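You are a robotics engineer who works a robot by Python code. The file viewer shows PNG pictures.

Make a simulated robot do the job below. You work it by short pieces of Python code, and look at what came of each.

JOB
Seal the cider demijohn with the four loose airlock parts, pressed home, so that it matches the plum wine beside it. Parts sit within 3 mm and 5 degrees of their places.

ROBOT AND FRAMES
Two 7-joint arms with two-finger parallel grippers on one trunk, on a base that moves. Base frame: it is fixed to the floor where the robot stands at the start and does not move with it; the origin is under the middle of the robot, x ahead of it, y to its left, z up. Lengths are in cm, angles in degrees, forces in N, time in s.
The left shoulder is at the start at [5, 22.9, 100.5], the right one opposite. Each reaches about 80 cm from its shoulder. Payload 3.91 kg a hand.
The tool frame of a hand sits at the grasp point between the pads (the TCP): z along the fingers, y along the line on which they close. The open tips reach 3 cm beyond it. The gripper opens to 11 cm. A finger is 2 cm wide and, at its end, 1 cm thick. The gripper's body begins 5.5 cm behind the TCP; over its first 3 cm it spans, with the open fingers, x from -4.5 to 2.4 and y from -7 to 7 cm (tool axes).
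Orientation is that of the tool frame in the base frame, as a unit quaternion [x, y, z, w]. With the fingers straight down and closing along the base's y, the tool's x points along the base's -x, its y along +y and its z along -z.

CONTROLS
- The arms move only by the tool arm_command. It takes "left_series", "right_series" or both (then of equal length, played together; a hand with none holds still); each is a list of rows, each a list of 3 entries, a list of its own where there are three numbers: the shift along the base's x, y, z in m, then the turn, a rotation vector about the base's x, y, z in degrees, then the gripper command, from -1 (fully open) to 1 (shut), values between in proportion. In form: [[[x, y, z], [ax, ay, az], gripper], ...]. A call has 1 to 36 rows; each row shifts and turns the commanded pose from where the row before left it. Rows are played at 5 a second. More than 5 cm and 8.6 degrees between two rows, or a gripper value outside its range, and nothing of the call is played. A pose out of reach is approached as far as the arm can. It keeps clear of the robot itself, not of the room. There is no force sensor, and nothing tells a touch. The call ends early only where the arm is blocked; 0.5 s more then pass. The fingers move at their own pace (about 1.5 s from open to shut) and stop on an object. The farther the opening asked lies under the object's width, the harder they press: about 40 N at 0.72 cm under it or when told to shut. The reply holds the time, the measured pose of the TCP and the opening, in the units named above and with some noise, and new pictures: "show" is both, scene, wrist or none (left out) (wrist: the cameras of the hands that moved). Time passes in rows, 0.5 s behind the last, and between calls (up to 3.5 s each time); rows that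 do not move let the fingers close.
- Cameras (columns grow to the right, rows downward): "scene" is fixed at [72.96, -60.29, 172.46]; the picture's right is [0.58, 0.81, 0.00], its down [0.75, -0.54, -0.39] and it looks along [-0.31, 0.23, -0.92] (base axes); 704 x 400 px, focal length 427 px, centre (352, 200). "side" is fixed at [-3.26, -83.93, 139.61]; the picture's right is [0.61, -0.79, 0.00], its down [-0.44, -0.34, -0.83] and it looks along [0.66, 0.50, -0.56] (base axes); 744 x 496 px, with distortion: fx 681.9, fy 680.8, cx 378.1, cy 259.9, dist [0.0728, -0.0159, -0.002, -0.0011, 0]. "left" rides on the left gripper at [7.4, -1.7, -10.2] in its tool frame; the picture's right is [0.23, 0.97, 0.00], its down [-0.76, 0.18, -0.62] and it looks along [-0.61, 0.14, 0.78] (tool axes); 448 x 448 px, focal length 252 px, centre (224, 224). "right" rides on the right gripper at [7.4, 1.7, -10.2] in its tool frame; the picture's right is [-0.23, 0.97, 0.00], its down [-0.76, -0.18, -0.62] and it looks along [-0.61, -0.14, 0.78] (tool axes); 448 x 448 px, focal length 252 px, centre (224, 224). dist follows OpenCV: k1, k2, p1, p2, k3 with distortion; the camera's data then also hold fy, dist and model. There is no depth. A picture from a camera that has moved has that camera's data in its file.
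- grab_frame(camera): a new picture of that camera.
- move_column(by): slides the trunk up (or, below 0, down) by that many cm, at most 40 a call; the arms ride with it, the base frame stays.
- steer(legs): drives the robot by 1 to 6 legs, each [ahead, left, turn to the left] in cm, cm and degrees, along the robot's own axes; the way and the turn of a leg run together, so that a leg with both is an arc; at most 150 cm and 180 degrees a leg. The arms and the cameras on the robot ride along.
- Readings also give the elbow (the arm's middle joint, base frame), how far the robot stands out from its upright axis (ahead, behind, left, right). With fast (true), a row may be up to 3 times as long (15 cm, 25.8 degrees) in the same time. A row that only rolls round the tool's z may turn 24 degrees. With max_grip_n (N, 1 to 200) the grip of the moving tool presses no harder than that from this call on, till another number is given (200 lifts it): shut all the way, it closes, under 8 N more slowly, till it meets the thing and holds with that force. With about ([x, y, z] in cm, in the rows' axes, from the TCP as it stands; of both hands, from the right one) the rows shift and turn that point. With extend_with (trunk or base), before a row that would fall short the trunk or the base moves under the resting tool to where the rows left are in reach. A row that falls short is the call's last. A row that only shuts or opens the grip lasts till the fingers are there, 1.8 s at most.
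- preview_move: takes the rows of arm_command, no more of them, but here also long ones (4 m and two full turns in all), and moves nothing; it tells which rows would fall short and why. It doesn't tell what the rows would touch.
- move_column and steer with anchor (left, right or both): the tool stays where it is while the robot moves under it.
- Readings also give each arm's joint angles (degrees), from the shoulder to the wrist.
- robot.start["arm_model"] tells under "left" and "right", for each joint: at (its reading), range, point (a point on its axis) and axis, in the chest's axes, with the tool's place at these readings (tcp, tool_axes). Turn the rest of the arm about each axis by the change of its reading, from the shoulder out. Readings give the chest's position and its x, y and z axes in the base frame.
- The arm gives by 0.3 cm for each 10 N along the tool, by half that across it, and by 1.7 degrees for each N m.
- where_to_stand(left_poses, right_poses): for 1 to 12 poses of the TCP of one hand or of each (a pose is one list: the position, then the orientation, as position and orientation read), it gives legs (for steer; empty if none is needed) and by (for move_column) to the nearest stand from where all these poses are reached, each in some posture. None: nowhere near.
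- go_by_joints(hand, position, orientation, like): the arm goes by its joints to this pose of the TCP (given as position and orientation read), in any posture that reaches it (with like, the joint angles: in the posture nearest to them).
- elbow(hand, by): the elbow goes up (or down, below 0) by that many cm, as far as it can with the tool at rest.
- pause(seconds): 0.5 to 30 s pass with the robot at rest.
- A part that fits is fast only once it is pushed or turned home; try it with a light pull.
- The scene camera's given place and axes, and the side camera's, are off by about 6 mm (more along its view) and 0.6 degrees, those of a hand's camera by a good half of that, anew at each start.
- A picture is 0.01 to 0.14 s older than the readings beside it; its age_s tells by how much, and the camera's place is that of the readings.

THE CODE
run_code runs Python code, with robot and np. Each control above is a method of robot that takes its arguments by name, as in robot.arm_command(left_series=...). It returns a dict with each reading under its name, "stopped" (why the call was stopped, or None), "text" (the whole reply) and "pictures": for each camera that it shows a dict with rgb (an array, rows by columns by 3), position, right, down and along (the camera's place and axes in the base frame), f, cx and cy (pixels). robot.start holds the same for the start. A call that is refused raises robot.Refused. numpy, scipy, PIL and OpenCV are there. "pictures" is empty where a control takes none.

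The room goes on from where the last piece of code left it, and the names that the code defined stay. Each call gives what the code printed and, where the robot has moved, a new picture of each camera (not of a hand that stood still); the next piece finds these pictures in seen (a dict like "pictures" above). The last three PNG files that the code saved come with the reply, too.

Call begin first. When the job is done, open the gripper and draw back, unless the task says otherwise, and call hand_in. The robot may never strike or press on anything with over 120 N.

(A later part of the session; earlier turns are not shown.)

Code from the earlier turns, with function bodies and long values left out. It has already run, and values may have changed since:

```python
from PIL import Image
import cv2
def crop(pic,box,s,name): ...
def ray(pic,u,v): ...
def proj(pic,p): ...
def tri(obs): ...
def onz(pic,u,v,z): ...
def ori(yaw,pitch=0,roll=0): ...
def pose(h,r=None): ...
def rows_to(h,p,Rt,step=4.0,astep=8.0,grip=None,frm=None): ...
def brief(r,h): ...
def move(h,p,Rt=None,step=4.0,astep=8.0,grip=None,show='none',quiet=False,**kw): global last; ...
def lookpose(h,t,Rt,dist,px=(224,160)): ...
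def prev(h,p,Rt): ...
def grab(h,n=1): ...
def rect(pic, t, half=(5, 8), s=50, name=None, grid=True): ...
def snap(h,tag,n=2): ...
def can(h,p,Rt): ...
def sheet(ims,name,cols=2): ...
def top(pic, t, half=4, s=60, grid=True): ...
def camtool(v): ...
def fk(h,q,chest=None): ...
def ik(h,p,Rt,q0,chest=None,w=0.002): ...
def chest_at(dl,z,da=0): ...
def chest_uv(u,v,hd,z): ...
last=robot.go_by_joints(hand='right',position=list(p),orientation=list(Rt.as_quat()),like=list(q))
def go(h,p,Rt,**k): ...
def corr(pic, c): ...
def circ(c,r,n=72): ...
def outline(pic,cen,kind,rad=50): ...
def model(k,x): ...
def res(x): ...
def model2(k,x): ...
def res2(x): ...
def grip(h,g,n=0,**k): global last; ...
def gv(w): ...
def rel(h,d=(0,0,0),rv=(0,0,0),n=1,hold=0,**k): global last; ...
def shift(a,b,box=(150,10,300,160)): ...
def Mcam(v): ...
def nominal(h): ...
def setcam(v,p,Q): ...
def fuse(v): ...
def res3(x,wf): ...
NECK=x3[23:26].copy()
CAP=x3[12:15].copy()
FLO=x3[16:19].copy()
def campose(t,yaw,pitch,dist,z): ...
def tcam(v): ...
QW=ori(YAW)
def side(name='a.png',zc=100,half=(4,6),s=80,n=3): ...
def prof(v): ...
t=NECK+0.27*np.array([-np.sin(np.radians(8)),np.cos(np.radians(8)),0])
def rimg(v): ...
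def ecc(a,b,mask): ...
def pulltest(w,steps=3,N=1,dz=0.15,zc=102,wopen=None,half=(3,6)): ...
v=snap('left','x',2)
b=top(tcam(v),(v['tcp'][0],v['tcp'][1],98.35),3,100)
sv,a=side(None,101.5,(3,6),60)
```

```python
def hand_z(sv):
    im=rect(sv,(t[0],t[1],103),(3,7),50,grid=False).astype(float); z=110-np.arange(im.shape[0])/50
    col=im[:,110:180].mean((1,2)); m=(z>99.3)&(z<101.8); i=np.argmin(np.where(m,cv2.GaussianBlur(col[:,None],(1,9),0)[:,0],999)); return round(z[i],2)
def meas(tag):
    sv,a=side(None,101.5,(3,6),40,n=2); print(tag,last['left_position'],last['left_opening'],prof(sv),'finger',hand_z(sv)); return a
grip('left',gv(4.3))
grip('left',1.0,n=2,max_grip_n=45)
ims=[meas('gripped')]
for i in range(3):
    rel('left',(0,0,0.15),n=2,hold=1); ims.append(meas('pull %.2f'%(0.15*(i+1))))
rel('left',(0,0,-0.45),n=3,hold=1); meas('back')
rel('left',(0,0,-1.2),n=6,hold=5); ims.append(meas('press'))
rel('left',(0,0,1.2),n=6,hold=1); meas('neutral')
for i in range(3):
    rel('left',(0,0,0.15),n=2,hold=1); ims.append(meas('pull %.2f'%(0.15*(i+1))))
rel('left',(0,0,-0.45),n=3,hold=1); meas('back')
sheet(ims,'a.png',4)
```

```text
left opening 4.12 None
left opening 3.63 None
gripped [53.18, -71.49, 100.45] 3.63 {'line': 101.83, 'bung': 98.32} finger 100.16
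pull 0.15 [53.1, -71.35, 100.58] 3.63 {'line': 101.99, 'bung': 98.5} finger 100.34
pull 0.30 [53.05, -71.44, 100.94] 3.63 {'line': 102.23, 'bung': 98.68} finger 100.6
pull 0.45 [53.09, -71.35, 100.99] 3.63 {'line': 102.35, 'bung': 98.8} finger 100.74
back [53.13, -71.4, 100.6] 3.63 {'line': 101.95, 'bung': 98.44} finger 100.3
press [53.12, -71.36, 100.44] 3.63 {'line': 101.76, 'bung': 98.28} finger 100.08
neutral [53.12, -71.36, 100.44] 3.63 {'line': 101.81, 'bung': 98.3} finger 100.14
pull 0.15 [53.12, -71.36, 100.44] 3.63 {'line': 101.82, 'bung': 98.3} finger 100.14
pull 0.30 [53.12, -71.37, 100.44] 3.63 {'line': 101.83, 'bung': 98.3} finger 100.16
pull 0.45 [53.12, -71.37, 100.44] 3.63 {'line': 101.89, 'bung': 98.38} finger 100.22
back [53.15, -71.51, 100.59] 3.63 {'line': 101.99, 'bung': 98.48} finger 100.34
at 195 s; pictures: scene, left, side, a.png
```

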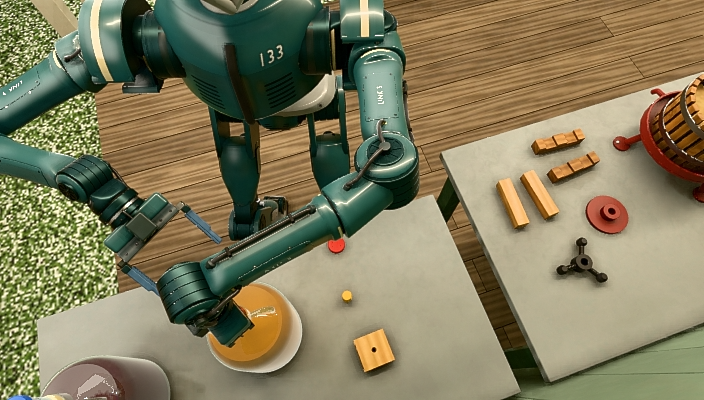

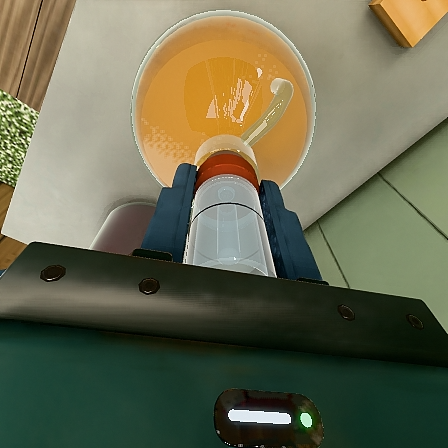

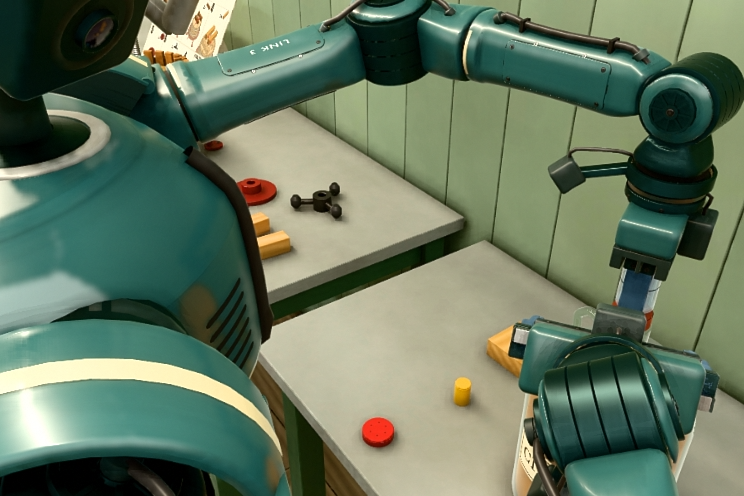

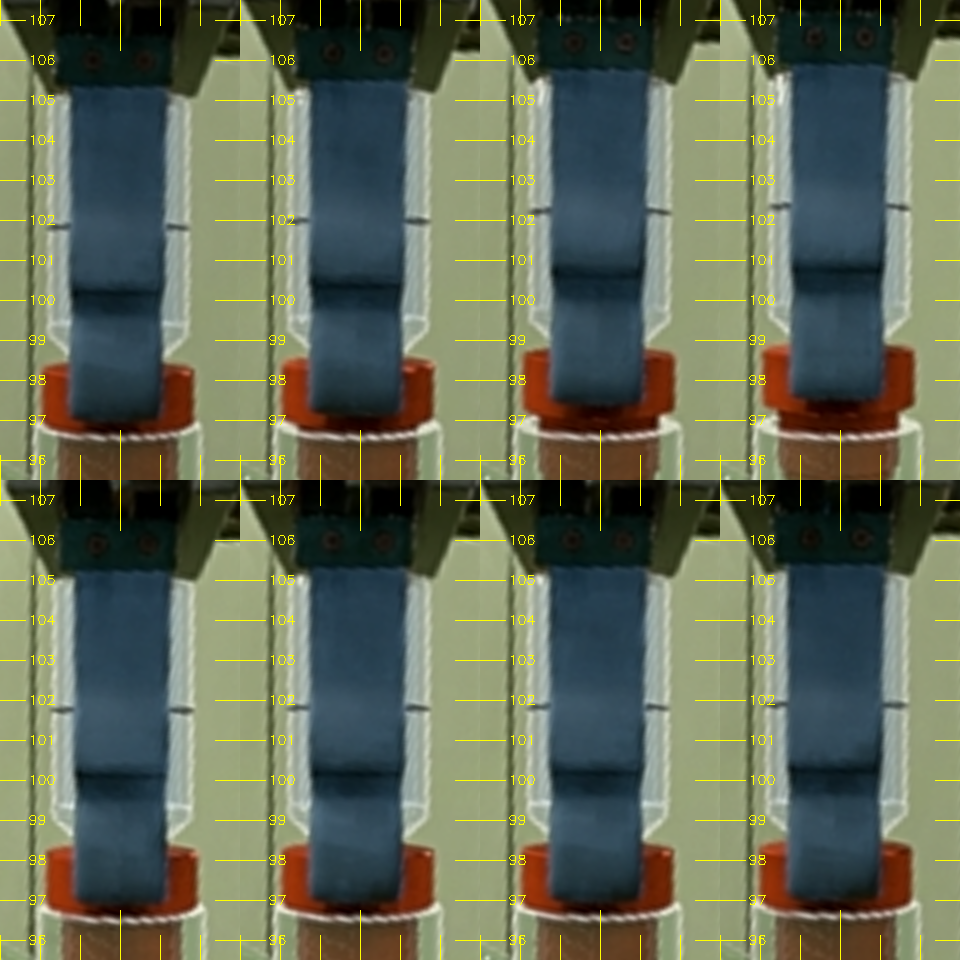

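```python
rel('left',(0,0,-1.35),n=6,hold=5); meas('press')
rel('left',(0,0,1.2),n=6,hold=10); meas('neutral')
rel('left',(0,0,0.3),n=3,hold=2); meas('pull .3')
for i in range(3):
    rel('left',(0,0,0),n=10); meas('wait')
rel('left',(0,0,-0.4),n=3,hold=3); meas('back')
```

```text
press [53.1, -71.3, 100.51] 3.63 {'line': 101.74, 'bung': 98.26} finger 100.06
neutral [53.11, -71.31, 100.51] 3.63 {'line': 101.83, 'bung': 98.3} finger 100.16
pull .3 [53.11, -71.31, 100.51] 3.63 {'line': 101.85, 'bung': 98.32} finger 100.16
wait [53.1, -71.32, 100.51] 3.63 {'line': 101.86, 'bung': 98.34} finger 100.16
wait [53.1, -71.32, 100.51] 3.63 {'line': 101.86, 'bung': 98.34} finger 100.16
wait [53.1, -71.32, 100.51] 3.63 {'line': 101.86, 'bung': 98.34} finger 100.18
back [53.1, -71.32, 100.51] 3.63 {'line': 101.86, 'bung': 98.34} finger 100.16
at 209 s; pictures: scene, side
```

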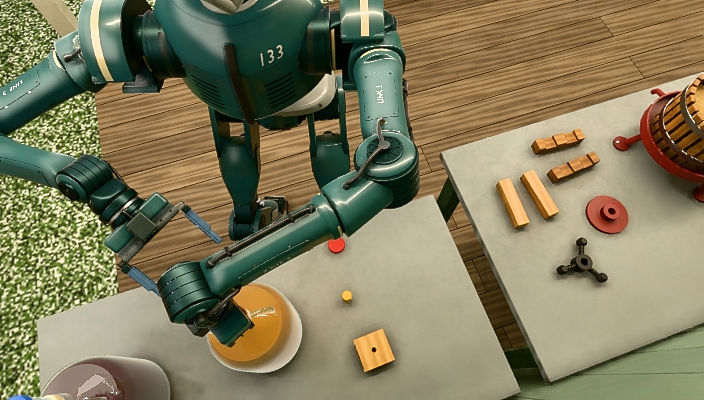

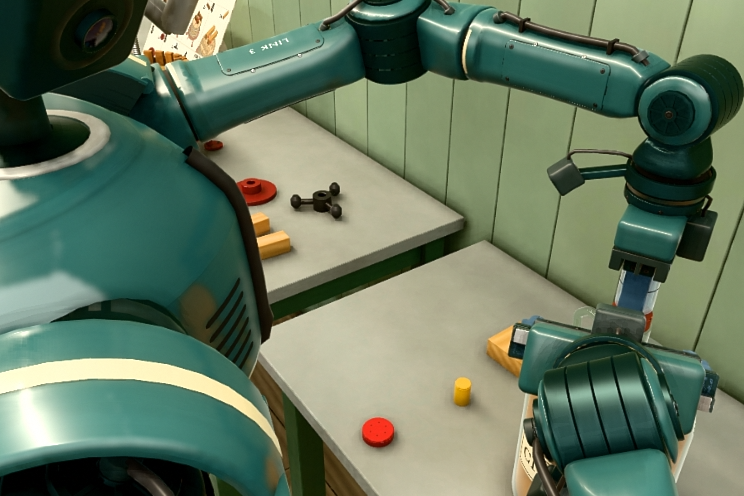

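```python
grip('left',gv(5.4)); meas('released')
rel('left',(0,0,0),n=5); meas('released')
rel('left',(0,0,11),n=8,hold=1); brief(last,'left')
sv,a=side('b.png',101.5,(3,6),60); print(prof(sv))
go('left',(56,-50,111),QW)
go('left',(FLO[0],FLO[1],84),QW,grip=gv(4.2))
go('left',(FLO[0],FLO[1],78.0),QW,step=1.5)
v=snap('left','pre',2); print(v['tcp'],(v['Q']*QW.inv()).as_rotvec(degrees=True),last['left_elbow'])
Image.fromarray(top(tcam(v),(v['tcp'][0],v['tcp'][1],73.35),3,100)).save('a.png')
```

```text
left opening 5.45 None
released [52.89, -71.49, 100.3] 5.45 {'line': 101.85, 'bung': 98.36} finger 99.84
released [52.9, -71.49, 100.32] 5.45 {'line': 101.85, 'bung': 98.36} finger 99.86
left t 213.1 pos [ 53.   -71.3  111.41] q [0.656, 0.755, 0.003, 0.002] open 5.45 J [113.1, 1.9, -92.7, 58.0, 110.4, -100.6, 9.9] stopped None
{'line': 101.84, 'bung': 98.4}
left t 214.7 pos [ 56.04 -49.98 110.98] q [0.656, 0.755, 0.0, -0.001] open 5.45 J [117.4, 43.2, -91.9, 103.5, 113.6, -101.5, 14.7] stopped None
left t 216.5 pos [ 57.84 -51.77  83.97] q [0.656, 0.755, 0.0, -0.001] open 4.23 J [91.5, 41.3, -108.4, 104.7, 86.7, -73.1, 16.1] stopped None
left t 217.6 pos [ 57.58 -51.7   78.03] q [0.656, 0.755, 0.0, -0.001] open 4.23 J [85.8, 39.2, -111.8, 101.2, 81.5, -66.9, 16.7] stopped None
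[ 57.58 -51.7   78.03] [0.075 0.086 0.027] [59.86, -24.15, 109.36]
at 218 s; pictures: scene, left, side, b.png, a.png
```

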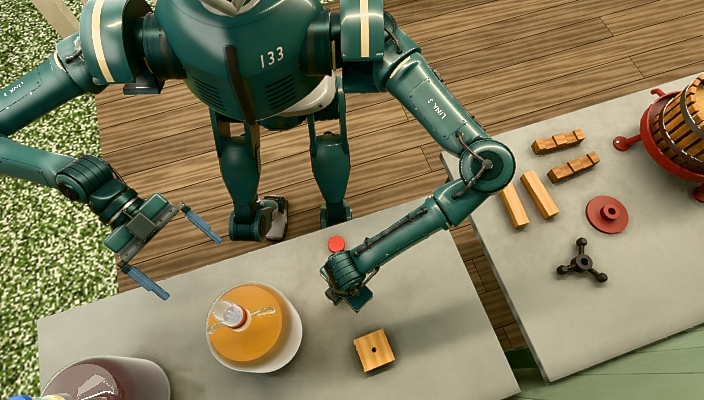

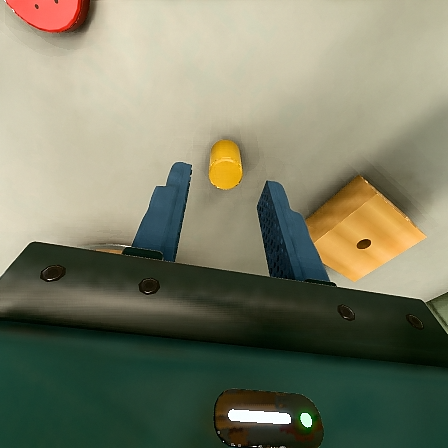

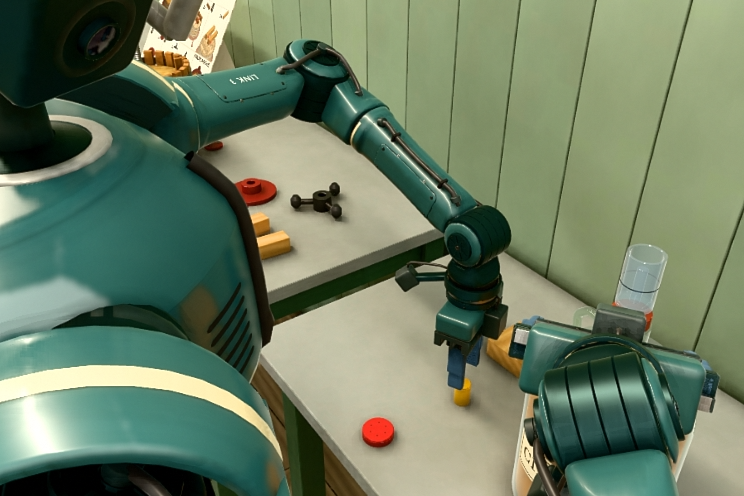

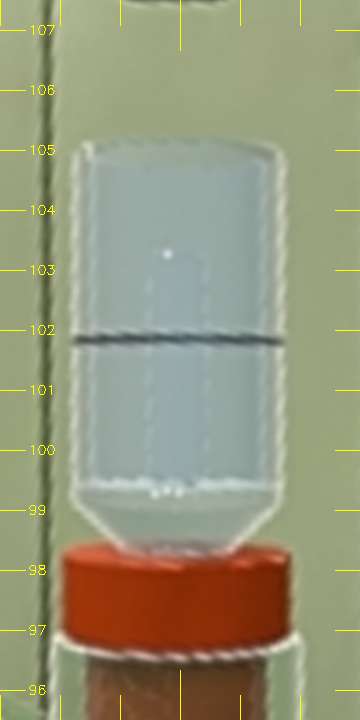

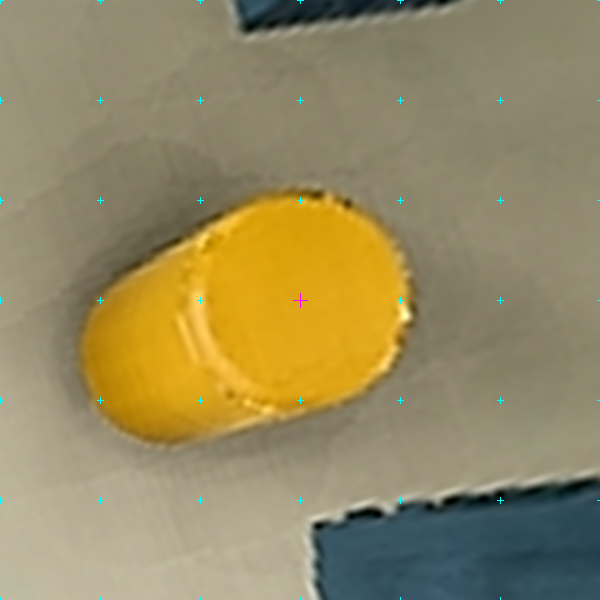

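```python
rel('left',(0,-0.02,-2.3),n=3,hold=1); brief(last,'left')
grip('left',gv(2.7))
grip('left',1.0,n=2,max_grip_n=15); brief(last,'left')
v=snap('left','fl_grip'); a=top(tcam(v),(v['tcp'][0],v['tcp'][1],73.35),3,80); zg=v['tcp'][2]
rel('left',(0,0,4),n=4,hold=1); brief(last,'left')
v=snap('left','fl_lift'); b=top(tcam(v),v['tcp']+[0,0,73.35-zg],3,80)
sheet([a,b],'a.png')
```

```text
left t 218.6 pos [ 57.42 -51.54  75.77] q [0.656, 0.755, 0.0, -0.001] open 4.23 J [81.9, 37.7, -112.6, 98.1, 78.8, -64.0, 16.7] stopped None
left opening 2.76 None
left opening 2.11 None
left t 220.9 pos [ 57.41 -51.53  75.75] q [0.656, 0.755, 0.0, -0.001] open 2.11 J [81.8, 37.7, -112.6, 98.1, 78.7, -64.0, 16.7] stopped None
left t 222.2 pos [ 57.55 -51.55  79.78] q [0.656, 0.754, 0.001, 0.0] open 2.11 J [85.7, 39.9, -110.3, 102.1, 81.3, -68.3, 16.9] stopped None
at 222 s; pictures: scene, left, side, a.png
```

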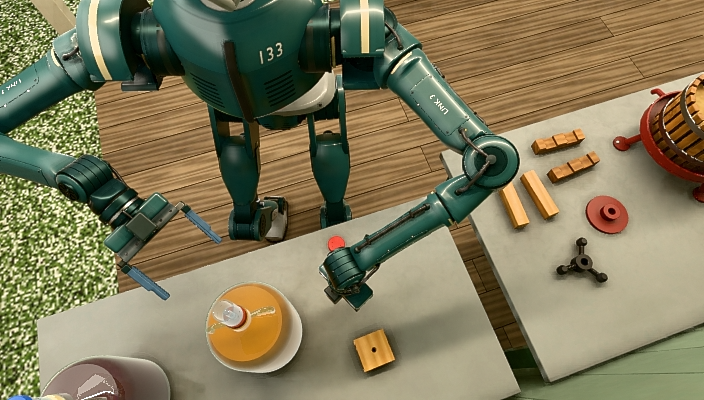

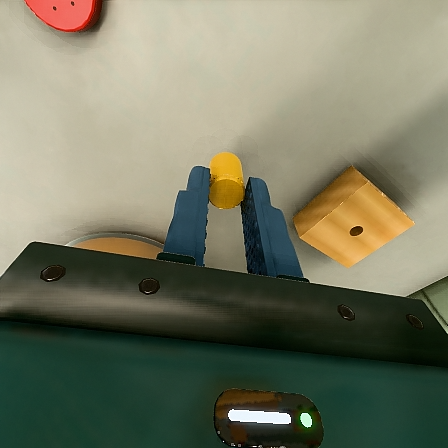

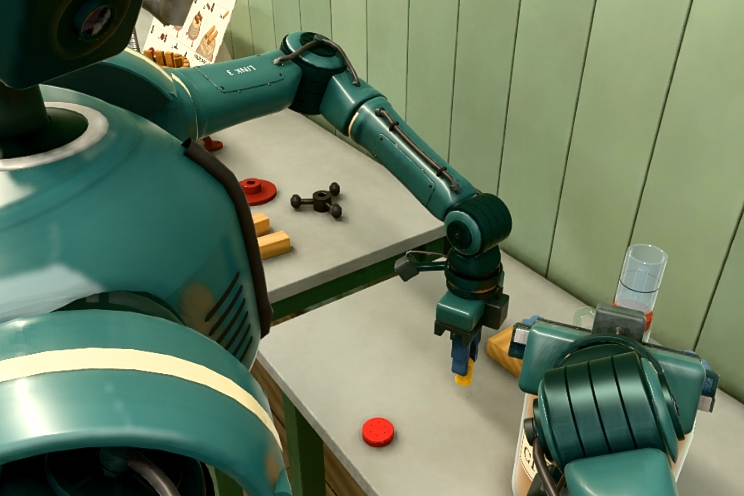

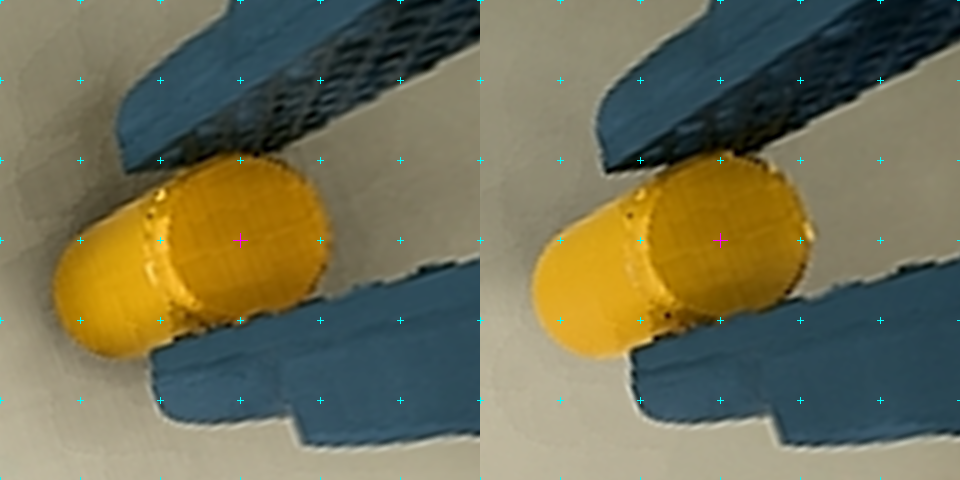

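```python
go('left',(57,-50,100),QW)
go('left',(56,-52,114),QW)
go('left',(NECK[0],NECK[1],114),QW,step=3)
go('left',(NECK[0],NECK[1],111.3),QW,step=1)
sv,a=side(None,105,(3,4.5),80,n=4)
v=snap('left','over',3); print(v['tcp'],(v['Q']*QW.inv()).as_rotvec(degrees=True))
b=top(tcam(v),(v['tcp'][0],v['tcp'][1],105.0),3,110)
sheet([a,b],'a.png')
```

```text
left t 224.0 pos [ 56.85 -49.92  99.98] q [0.656, 0.754, 0.0, 0.0] open 2.11 J [106.6, 46.6, -98.5, 110.7, 101.8, -89.5, 15.5] stopped None
left t 225.3 pos [ 56.   -52.01 114.  ] q [0.656, 0.754, 0.001, 0.0] open 2.11 J [119.8, 38.2, -91.4, 96.9, 115.7, -103.8, 13.9] stopped None
left t 227.1 pos [ 53.16 -71.48 113.97] q [0.656, 0.754, 0.001, 0.0] open 2.11 J [115.1, -0.1, -92.5, 52.8, 111.7, -103.0, 7.1] stopped None
left t 228.2 pos [ 53.29 -71.31 111.29] q [0.655, 0.755, -0.002, 0.002] open 2.11 J [113.4, 2.4, -94.4, 58.6, 111.8, -99.0, 9.6] stopped None
[ 53.29 -71.31 111.29] [-0.323 -0.023  0.113]
at 228 s; pictures: scene, left, side, a.png
```

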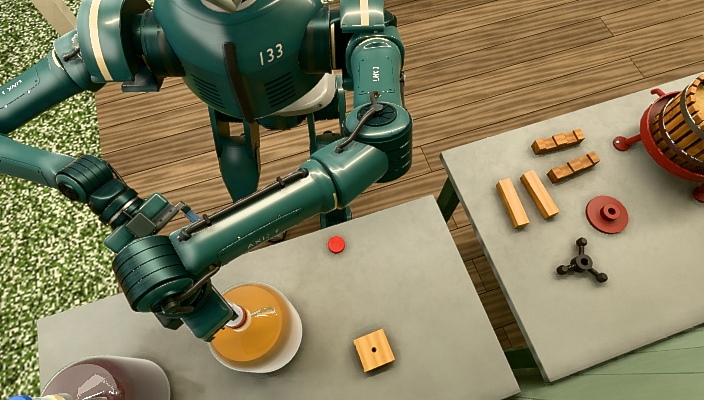

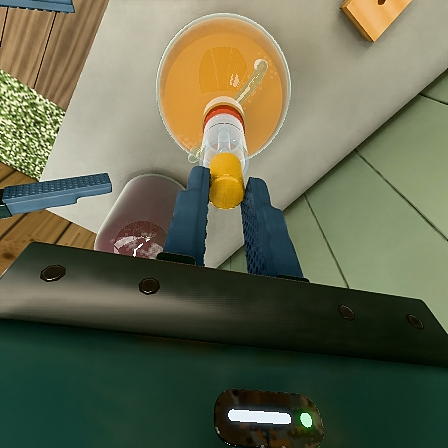

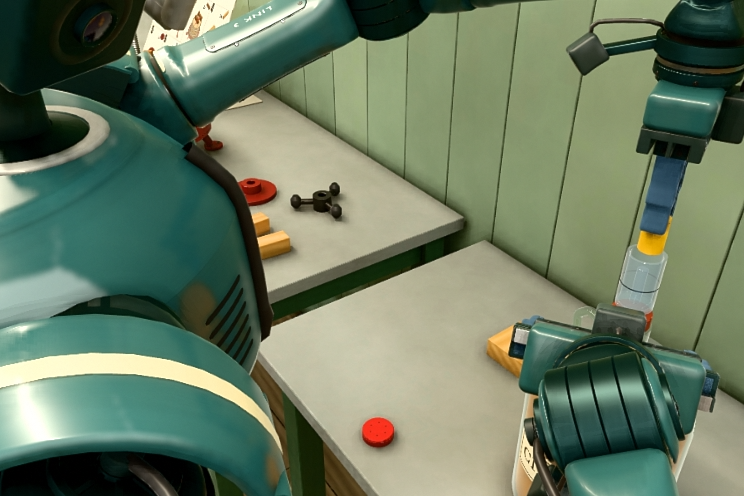

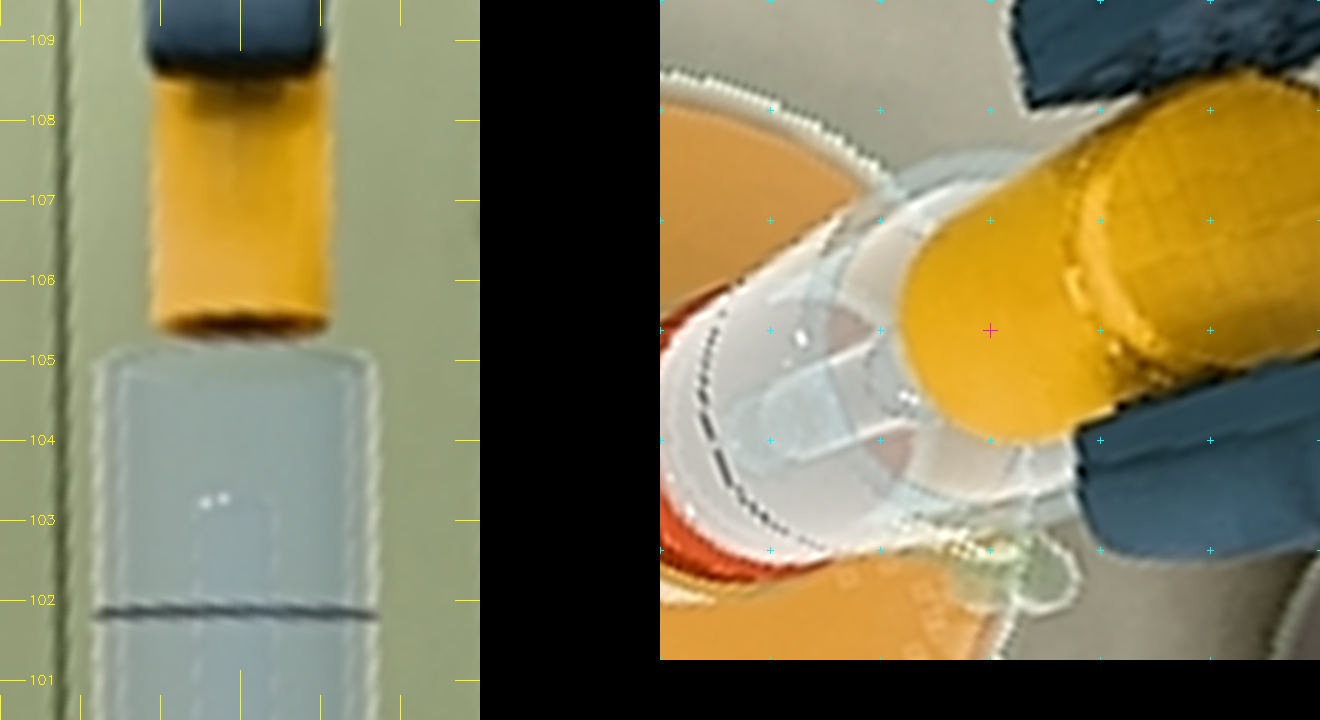

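```python
rel('left',(-0.08,0.05,-1.8),n=4,hold=1); brief(last,'left')
sv,a=side(None,104,(3,4),80)
v=snap('left','over',2); c=top(tcam(v),(v['tcp'][0],v['tcp'][1],105.0),3,100)
sheet([a,c],'a.png')
```

```text
left t 229.7 pos [ 53.02 -71.27 109.53] q [0.655, 0.755, -0.002, 0.002] open 2.11 J [111.8, 3.3, -94.7, 61.1, 110.8, -97.2, 10.8] stopped None
at 230 s; pictures: scene, left, side, a.png
```

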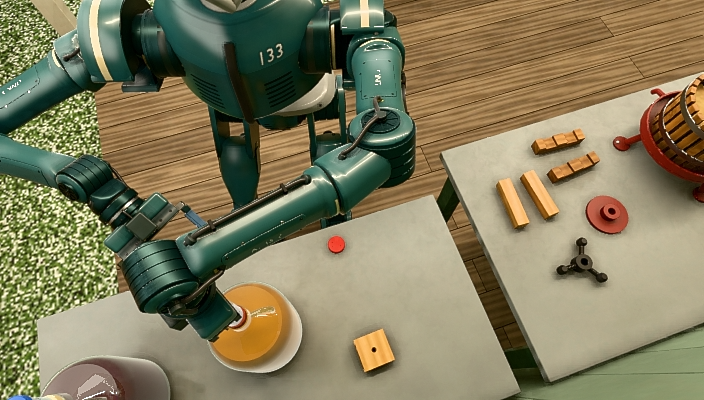

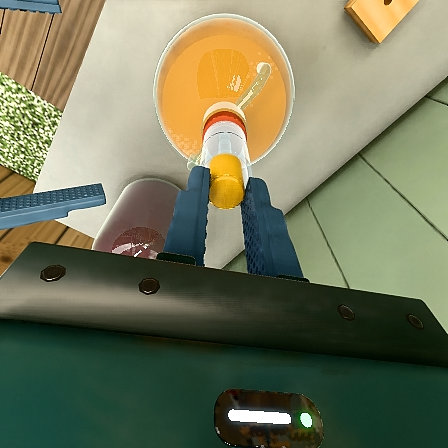

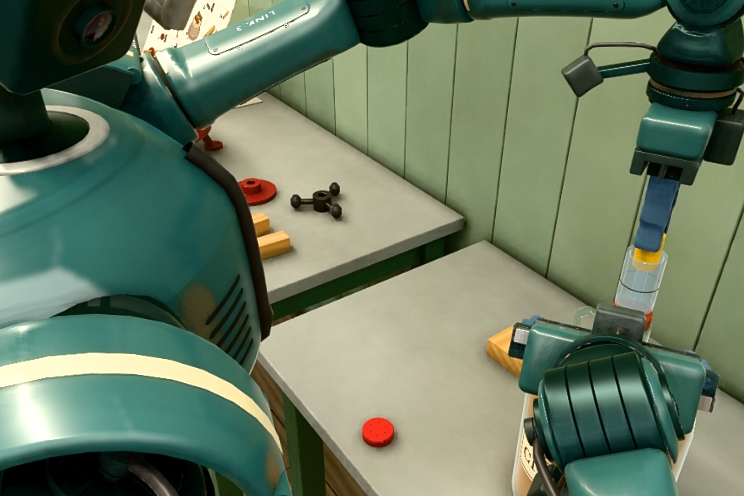

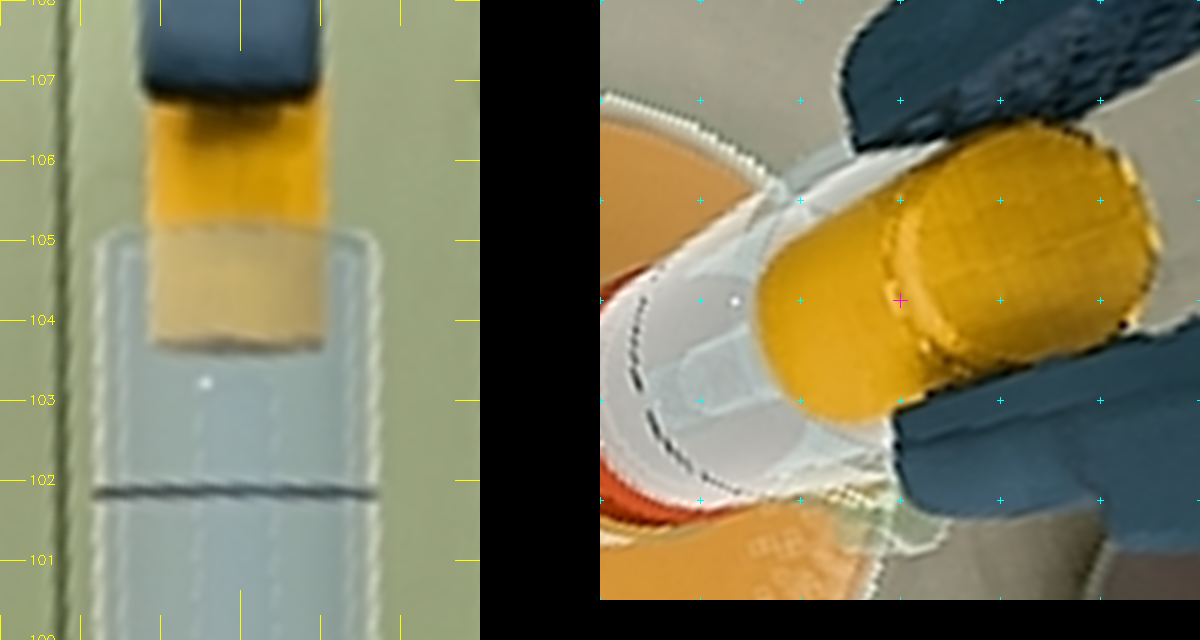

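```python
rel('left',(0,0,-1.25),n=5,hold=1); brief(last,'left')
sv,a=side(None,103,(3,4.5),80)
z=last['left_position'][2]
if z<108.6:
    grip('left',gv(2.7),n=3)
    sv,b=side(None,103,(3,4.5),80)
    rel('left',(0,0,2.5),n=3,hold=1); brief(last,'left')
    sv,c=side(None,103,(3,4.5),80,n=4); print(prof(sv))
    sheet([a,b,c],'a.png',3)
    v=snap('left','over',2); Image.fromarray(top(tcam(v),(v['tcp'][0],v['tcp'][1],103.6),3,100)).save('b.png')
else: sheet([a],'a.png',1)
```

```text
left t 231.4 pos [ 53.07 -71.2  108.17] q [0.655, 0.756, -0.002, 0.002] open 2.11 J [110.7, 3.9, -95.0, 62.8, 109.9, -96.0, 11.7] stopped None
left opening 2.73 None
left t 233.5 pos [ 53.03 -71.37 110.62] q [0.655, 0.756, -0.002, 0.002] open 2.73 J [113.3, 2.8, -94.9, 59.8, 112.0, -98.2, 10.1] stopped None
{'line': 101.86, 'bung': 98.4}
at 234 s; pictures: scene, left, side, a.png, b.png
```

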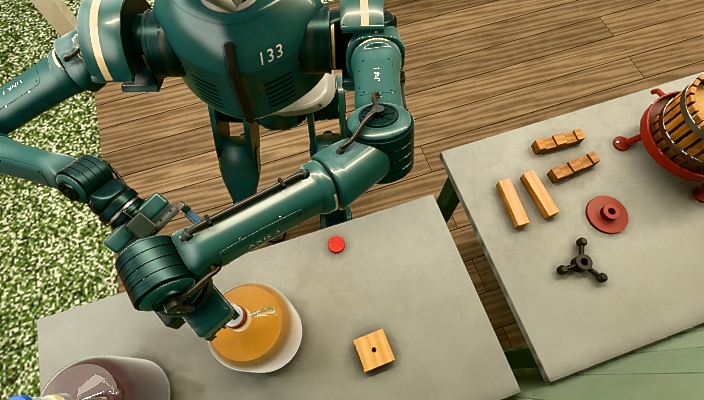

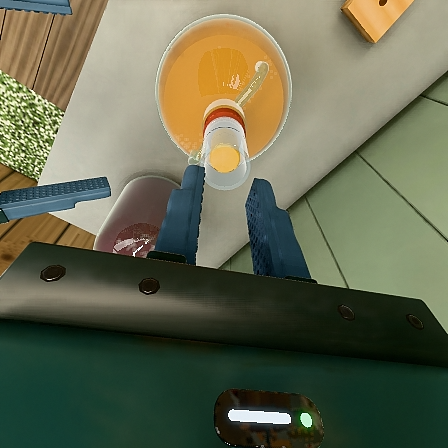

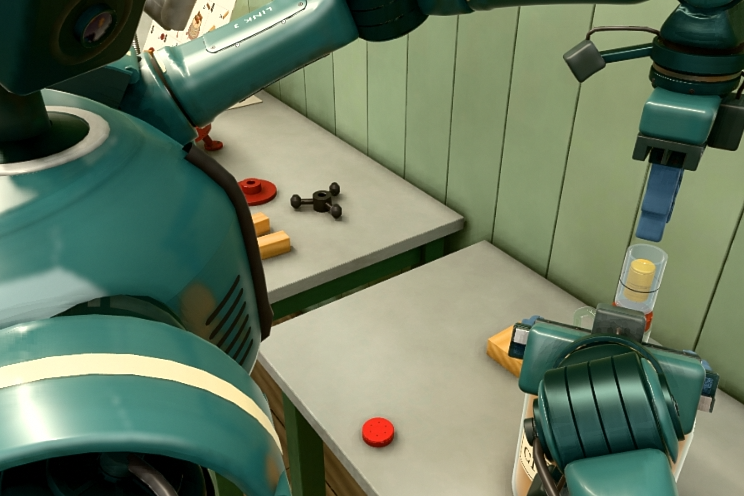

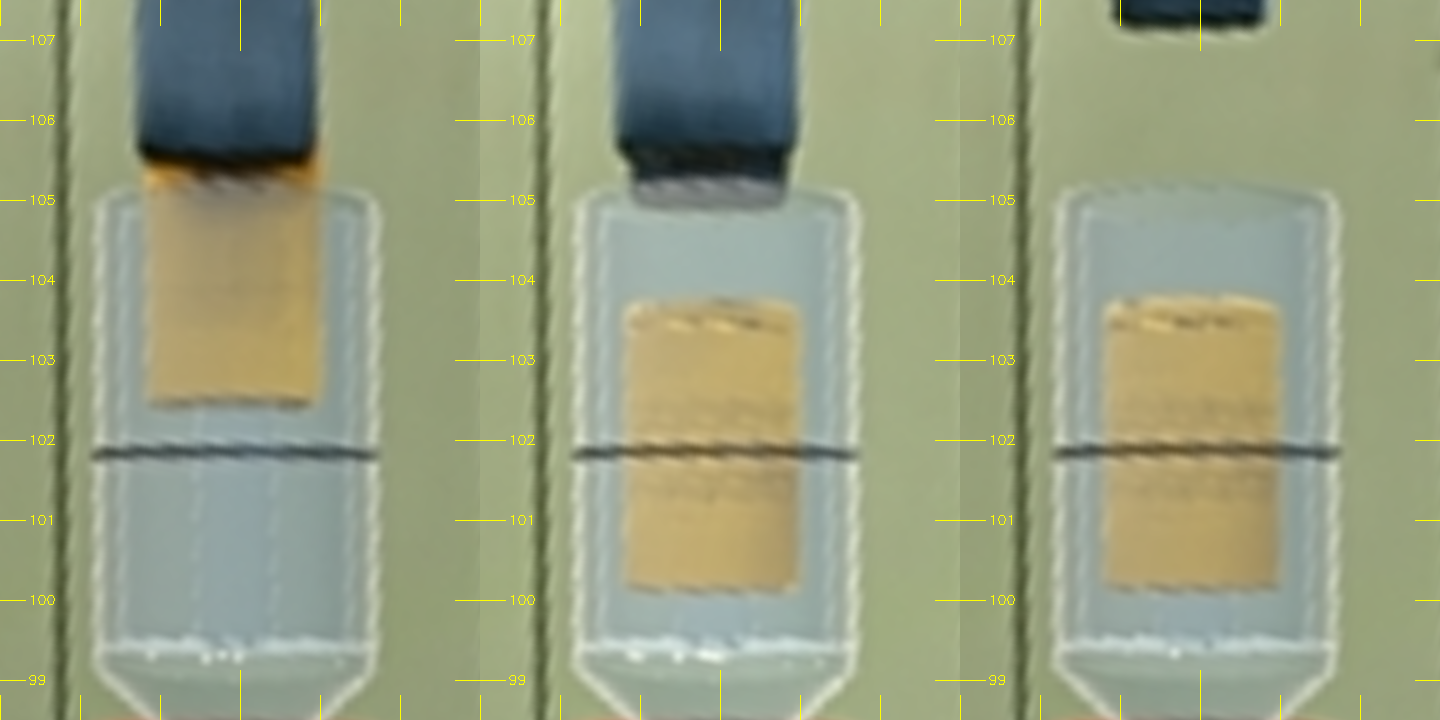

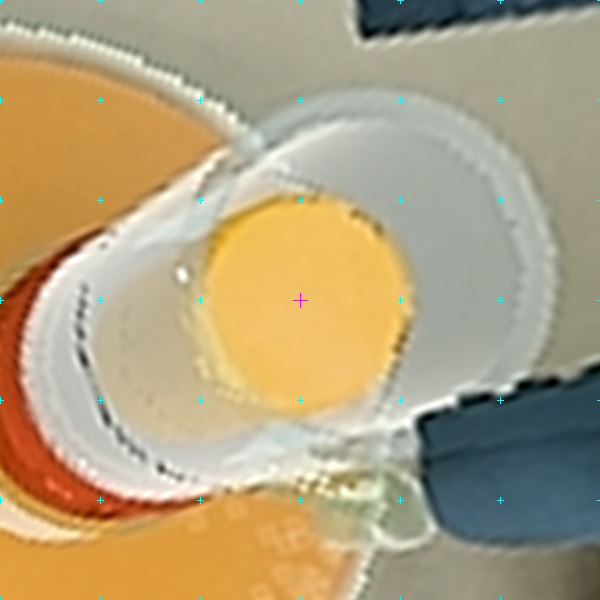

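```python
ty=QW.apply([0,1,0]); print(ty)
grip('left',gv(2.1)); w=last['left_opening']
rel('left',ty*(w/2+0.5)+np.array([-0.03,-0.03,-2.0]),n=4,hold=1); brief(last,'left')
sv,a=side(None,104,(3,4),80)
v=snap('left','over',3); cen=v['tcp']-ty*(w/2+0.5); cen[2]=105.0
b=top(tcam(v),cen,3,110)
sheet([a,b],'a.png')
```

```text
[0.99  0.139 0.   ]
left opening 2.14 None
left t 235.4 pos [ 54.75 -71.12 108.62] q [0.655, 0.756, -0.002, -0.001] open 2.14 J [110.8, 3.8, -95.6, 59.3, 110.2, -96.9, 8.3] stopped None
at 235 s; pictures: scene, left, side, a.png
```

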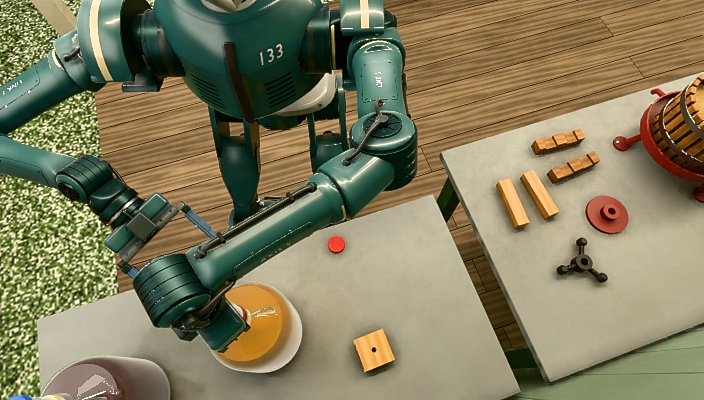

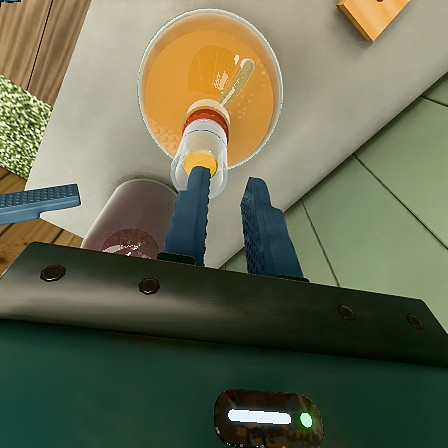

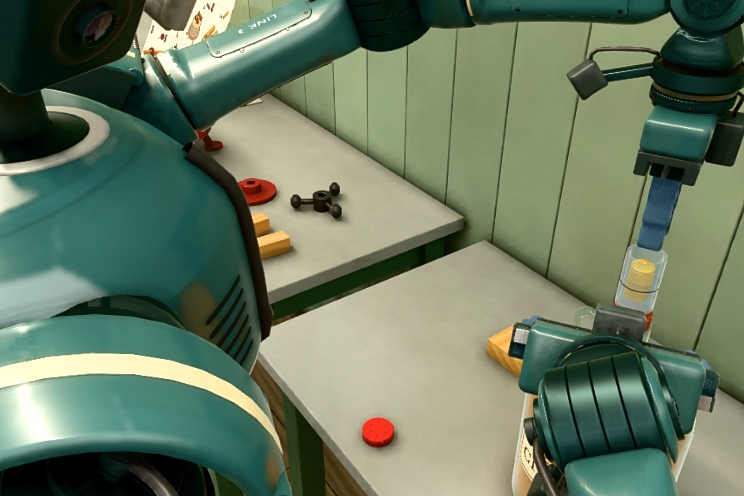

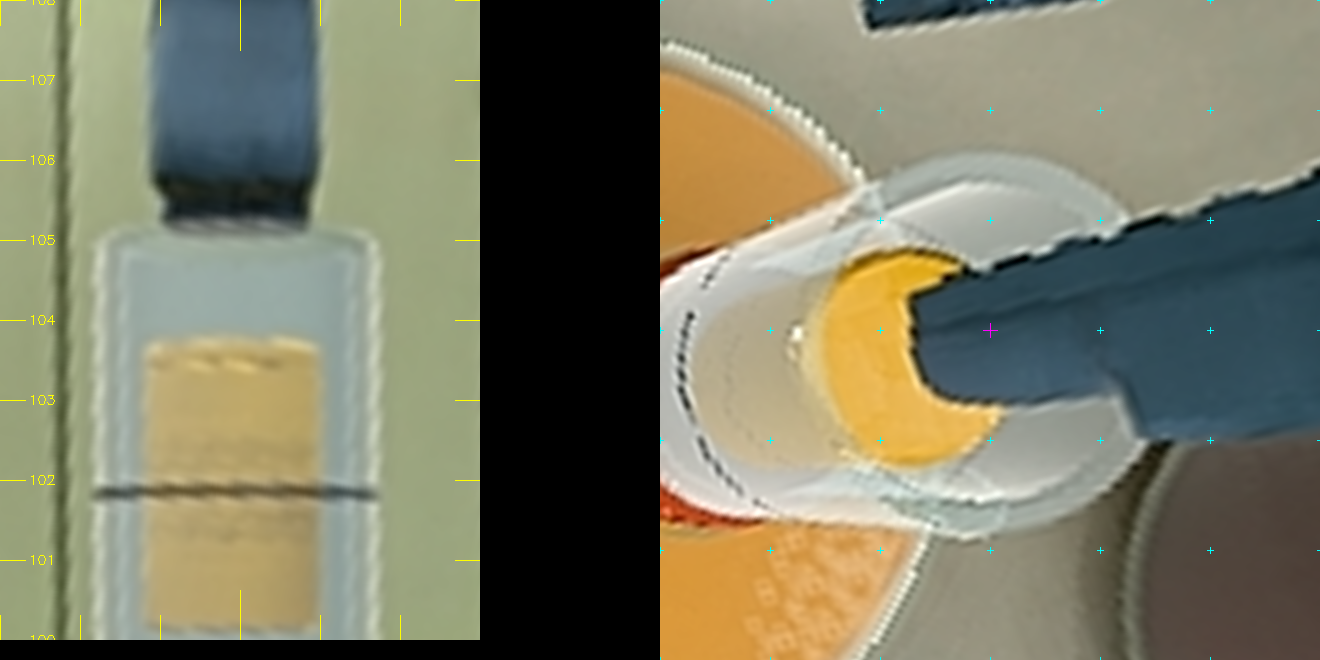

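```python
rel('left',(-0.1,-0.01,0),n=1,hold=1)
rel('left',(0,0,-1.0),n=3,hold=1); brief(last,'left')
z=last['left_position'][2]
sv,a=side(None,103,(3,4.5),70); ims=[a]
if z<107.85:
    rel('left',(0,0,-0.85),n=3,hold=1); brief(last,'left')
    ims.append(side(None,103,(3,4.5),70)[1])
    rel('left',(0,0,-0.6),n=4,hold=3); brief(last,'left')
    ims.append(side(None,103,(3,4.5),70)[1])
    rel('left',(0,0,0.8),n=4,hold=1)
    rel('left',(0,0,4),n=6,hold=1); brief(last,'left')
    sv,a=side(None,103,(3,4.5),70); ims.append(a); print(prof(sv))
sheet(ims,'a.png',4)
```

```text
left t 236.8 pos [ 54.58 -71.14 107.68] q [0.655, 0.756, -0.002, -0.001] open 2.14 J [110.1, 4.1, -95.7, 60.7, 109.7, -96.0, 9.2] stopped None
left t 237.7 pos [ 54.55 -71.17 106.97] q [0.655, 0.756, -0.002, -0.001] open 2.14 J [109.3, 4.4, -95.9, 61.6, 109.2, -95.2, 9.6] stopped None
left t 239.2 pos [ 54.43 -71.15 106.77] q [0.654, 0.756, -0.004, 0.0] open 2.14 J [108.9, 4.8, -95.8, 62.1, 109.0, -94.8, 9.7] stopped None
left t 241.8 pos [ 54.46 -71.08 110.95] q [0.654, 0.756, -0.001, 0.0] open 2.14 J [112.7, 2.8, -94.4, 57.0, 111.2, -99.4, 7.7] stopped None
{'line': 101.84, 'bung': 98.38}
at 242 s; pictures: scene, left, side, a.png
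```

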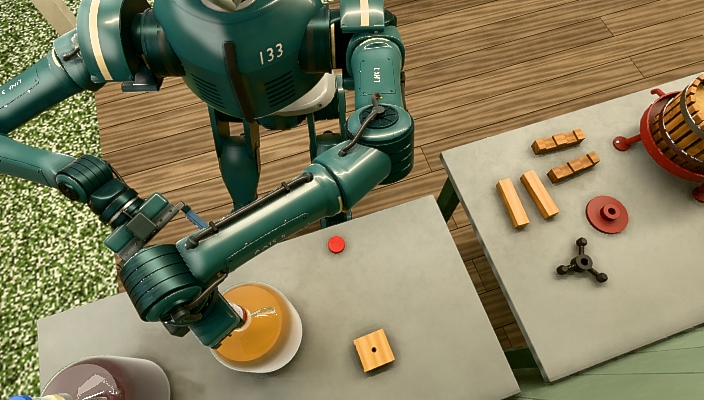

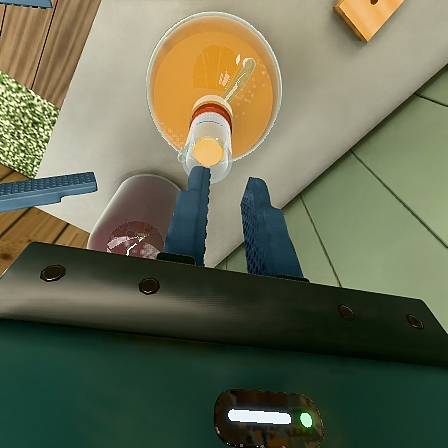

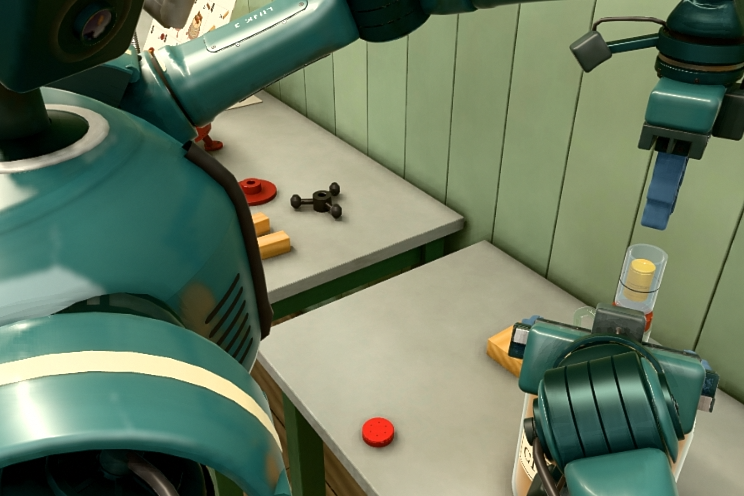

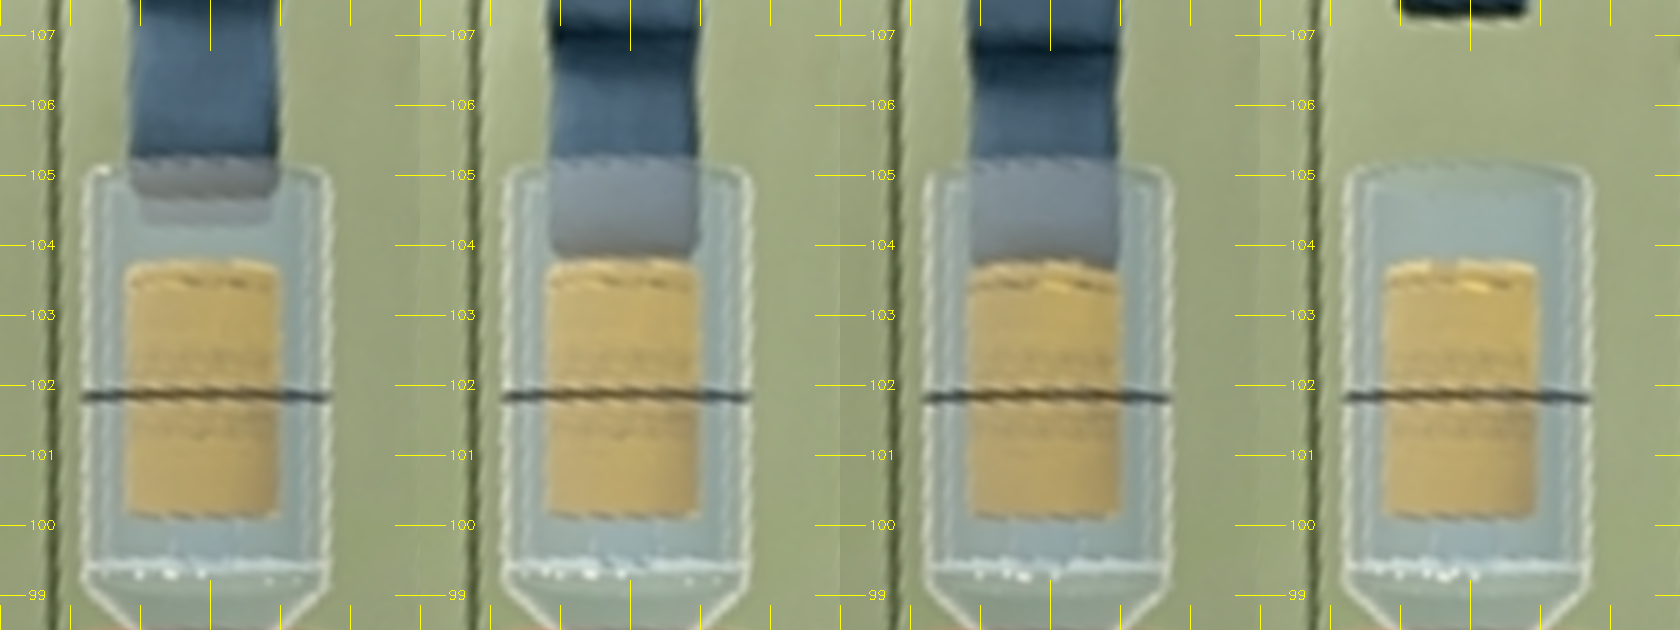

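```python
rel('left',(0,0,2),n=1)
go('left',(52,-48,111),QW,grip=gv(6.2))
go('left',(CAP[0],CAP[1],86),QW)
go('left',(CAP[0],CAP[1],76),QW,step=2)
v=snap('left','pre',2); print(v['tcp'],(v['Q']*QW.inv()).as_rotvec(degrees=True),last['left_elbow'])
Image.fromarray(top(tcam(v),(v['tcp'][0],v['tcp'][1],71.2),3.5,100)).save('a.png')
```

```text
left t 244.0 pos [ 52.05 -48.19 111.33] q [0.655, 0.755, -0.004, 0.001] open 6.15 J [119.5, 45.9, -90.7, 112.6, 117.2, -100.3, 21.7] stopped None
left t 246.1 pos [ 45.54 -46.11  85.81] q [0.658, 0.753, 0.0, -0.002] open 6.15 J [93.1, 45.4, -111.3, 133.1, 78.4, -74.6, 41.0] stopped None
left t 247.5 pos [ 45.51 -46.1   75.84] q [0.657, 0.754, 0.0, 0.001] open 6.15 J [81.1, 41.0, -118.8, 124.0, 63.1, -66.3, 42.8] stopped None
[ 45.51 -46.1   75.84] [-0.075 -0.086 -0.135] [59.55, -22.68, 108.04]
at 248 s; pictures: scene, left, side, a.png
```

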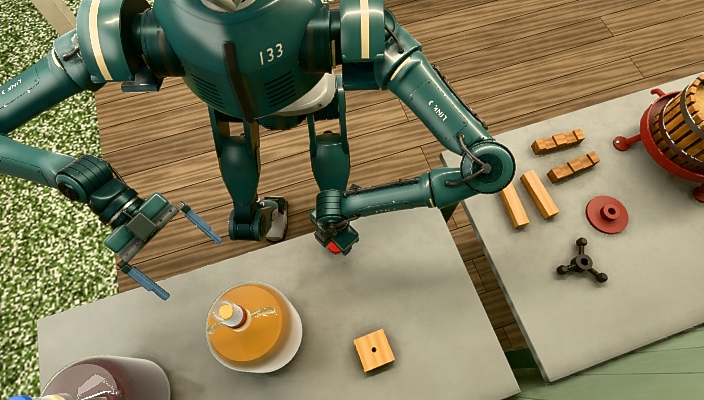

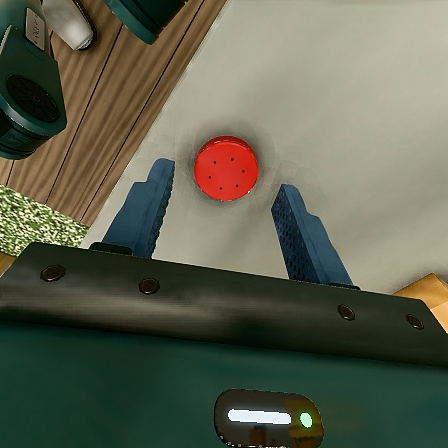

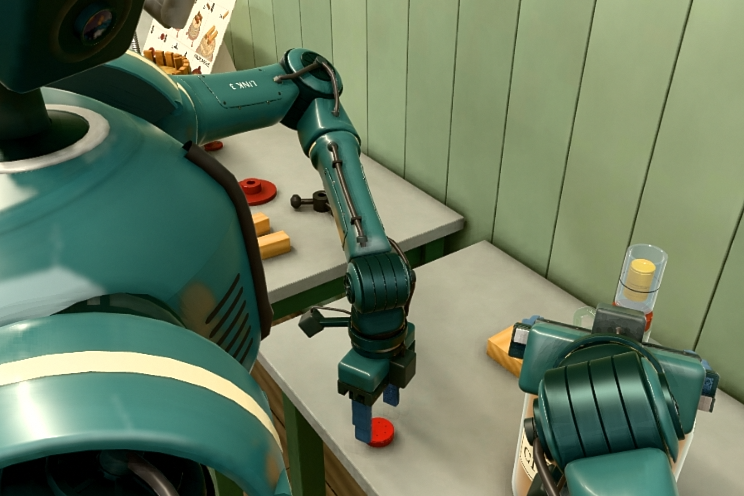

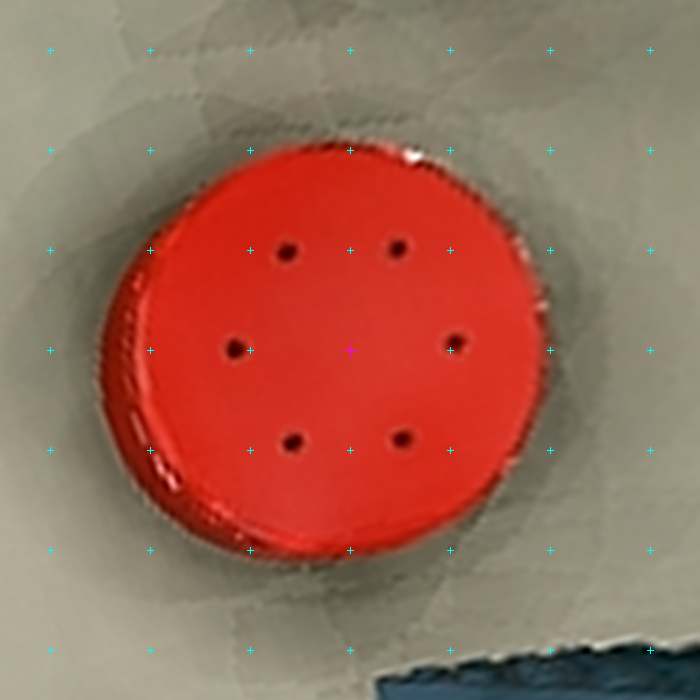

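```python
rel('left',(0.04,0.04,-2.5),n=4,hold=1); brief(last,'left')
grip('left',gv(4.8))
grip('left',1.0,n=2,max_grip_n=25); brief(last,'left')
v=snap('left','cap_grip'); a=top(tcam(v),(v['tcp'][0],v['tcp'][1],71.2),3,80); zg=v['tcp'][2]
rel('left',(0,0,4),n=4,hold=1); brief(last,'left')
v=snap('left','cap_lift'); b=top(tcam(v),v['tcp']+[0,0,71.2-zg],3,80)
sheet([a,b],'a.png')
```

```text
left t 248.7 pos [ 45.71 -46.1   73.33] q [0.657, 0.754, 0.0, 0.001] open 6.15 J [78.8, 39.8, -120.8, 120.8, 60.5, -63.5, 42.9] stopped None
left opening 4.98 None
left opening 4.09 None
left t 250.8 pos [ 45.71 -46.12  73.34] q [0.657, 0.754, -0.001, 0.0] open 4.09 J [78.8, 39.8, -120.7, 120.8, 60.5, -63.5, 42.8] stopped None
left t 252.1 pos [ 45.81 -46.2   77.4 ] q [0.657, 0.754, -0.001, 0.0] open 4.09 J [83.2, 41.9, -118.1, 125.7, 65.3, -67.3, 42.4] stopped None
at 252 s; pictures: scene, left, side, a.png
```

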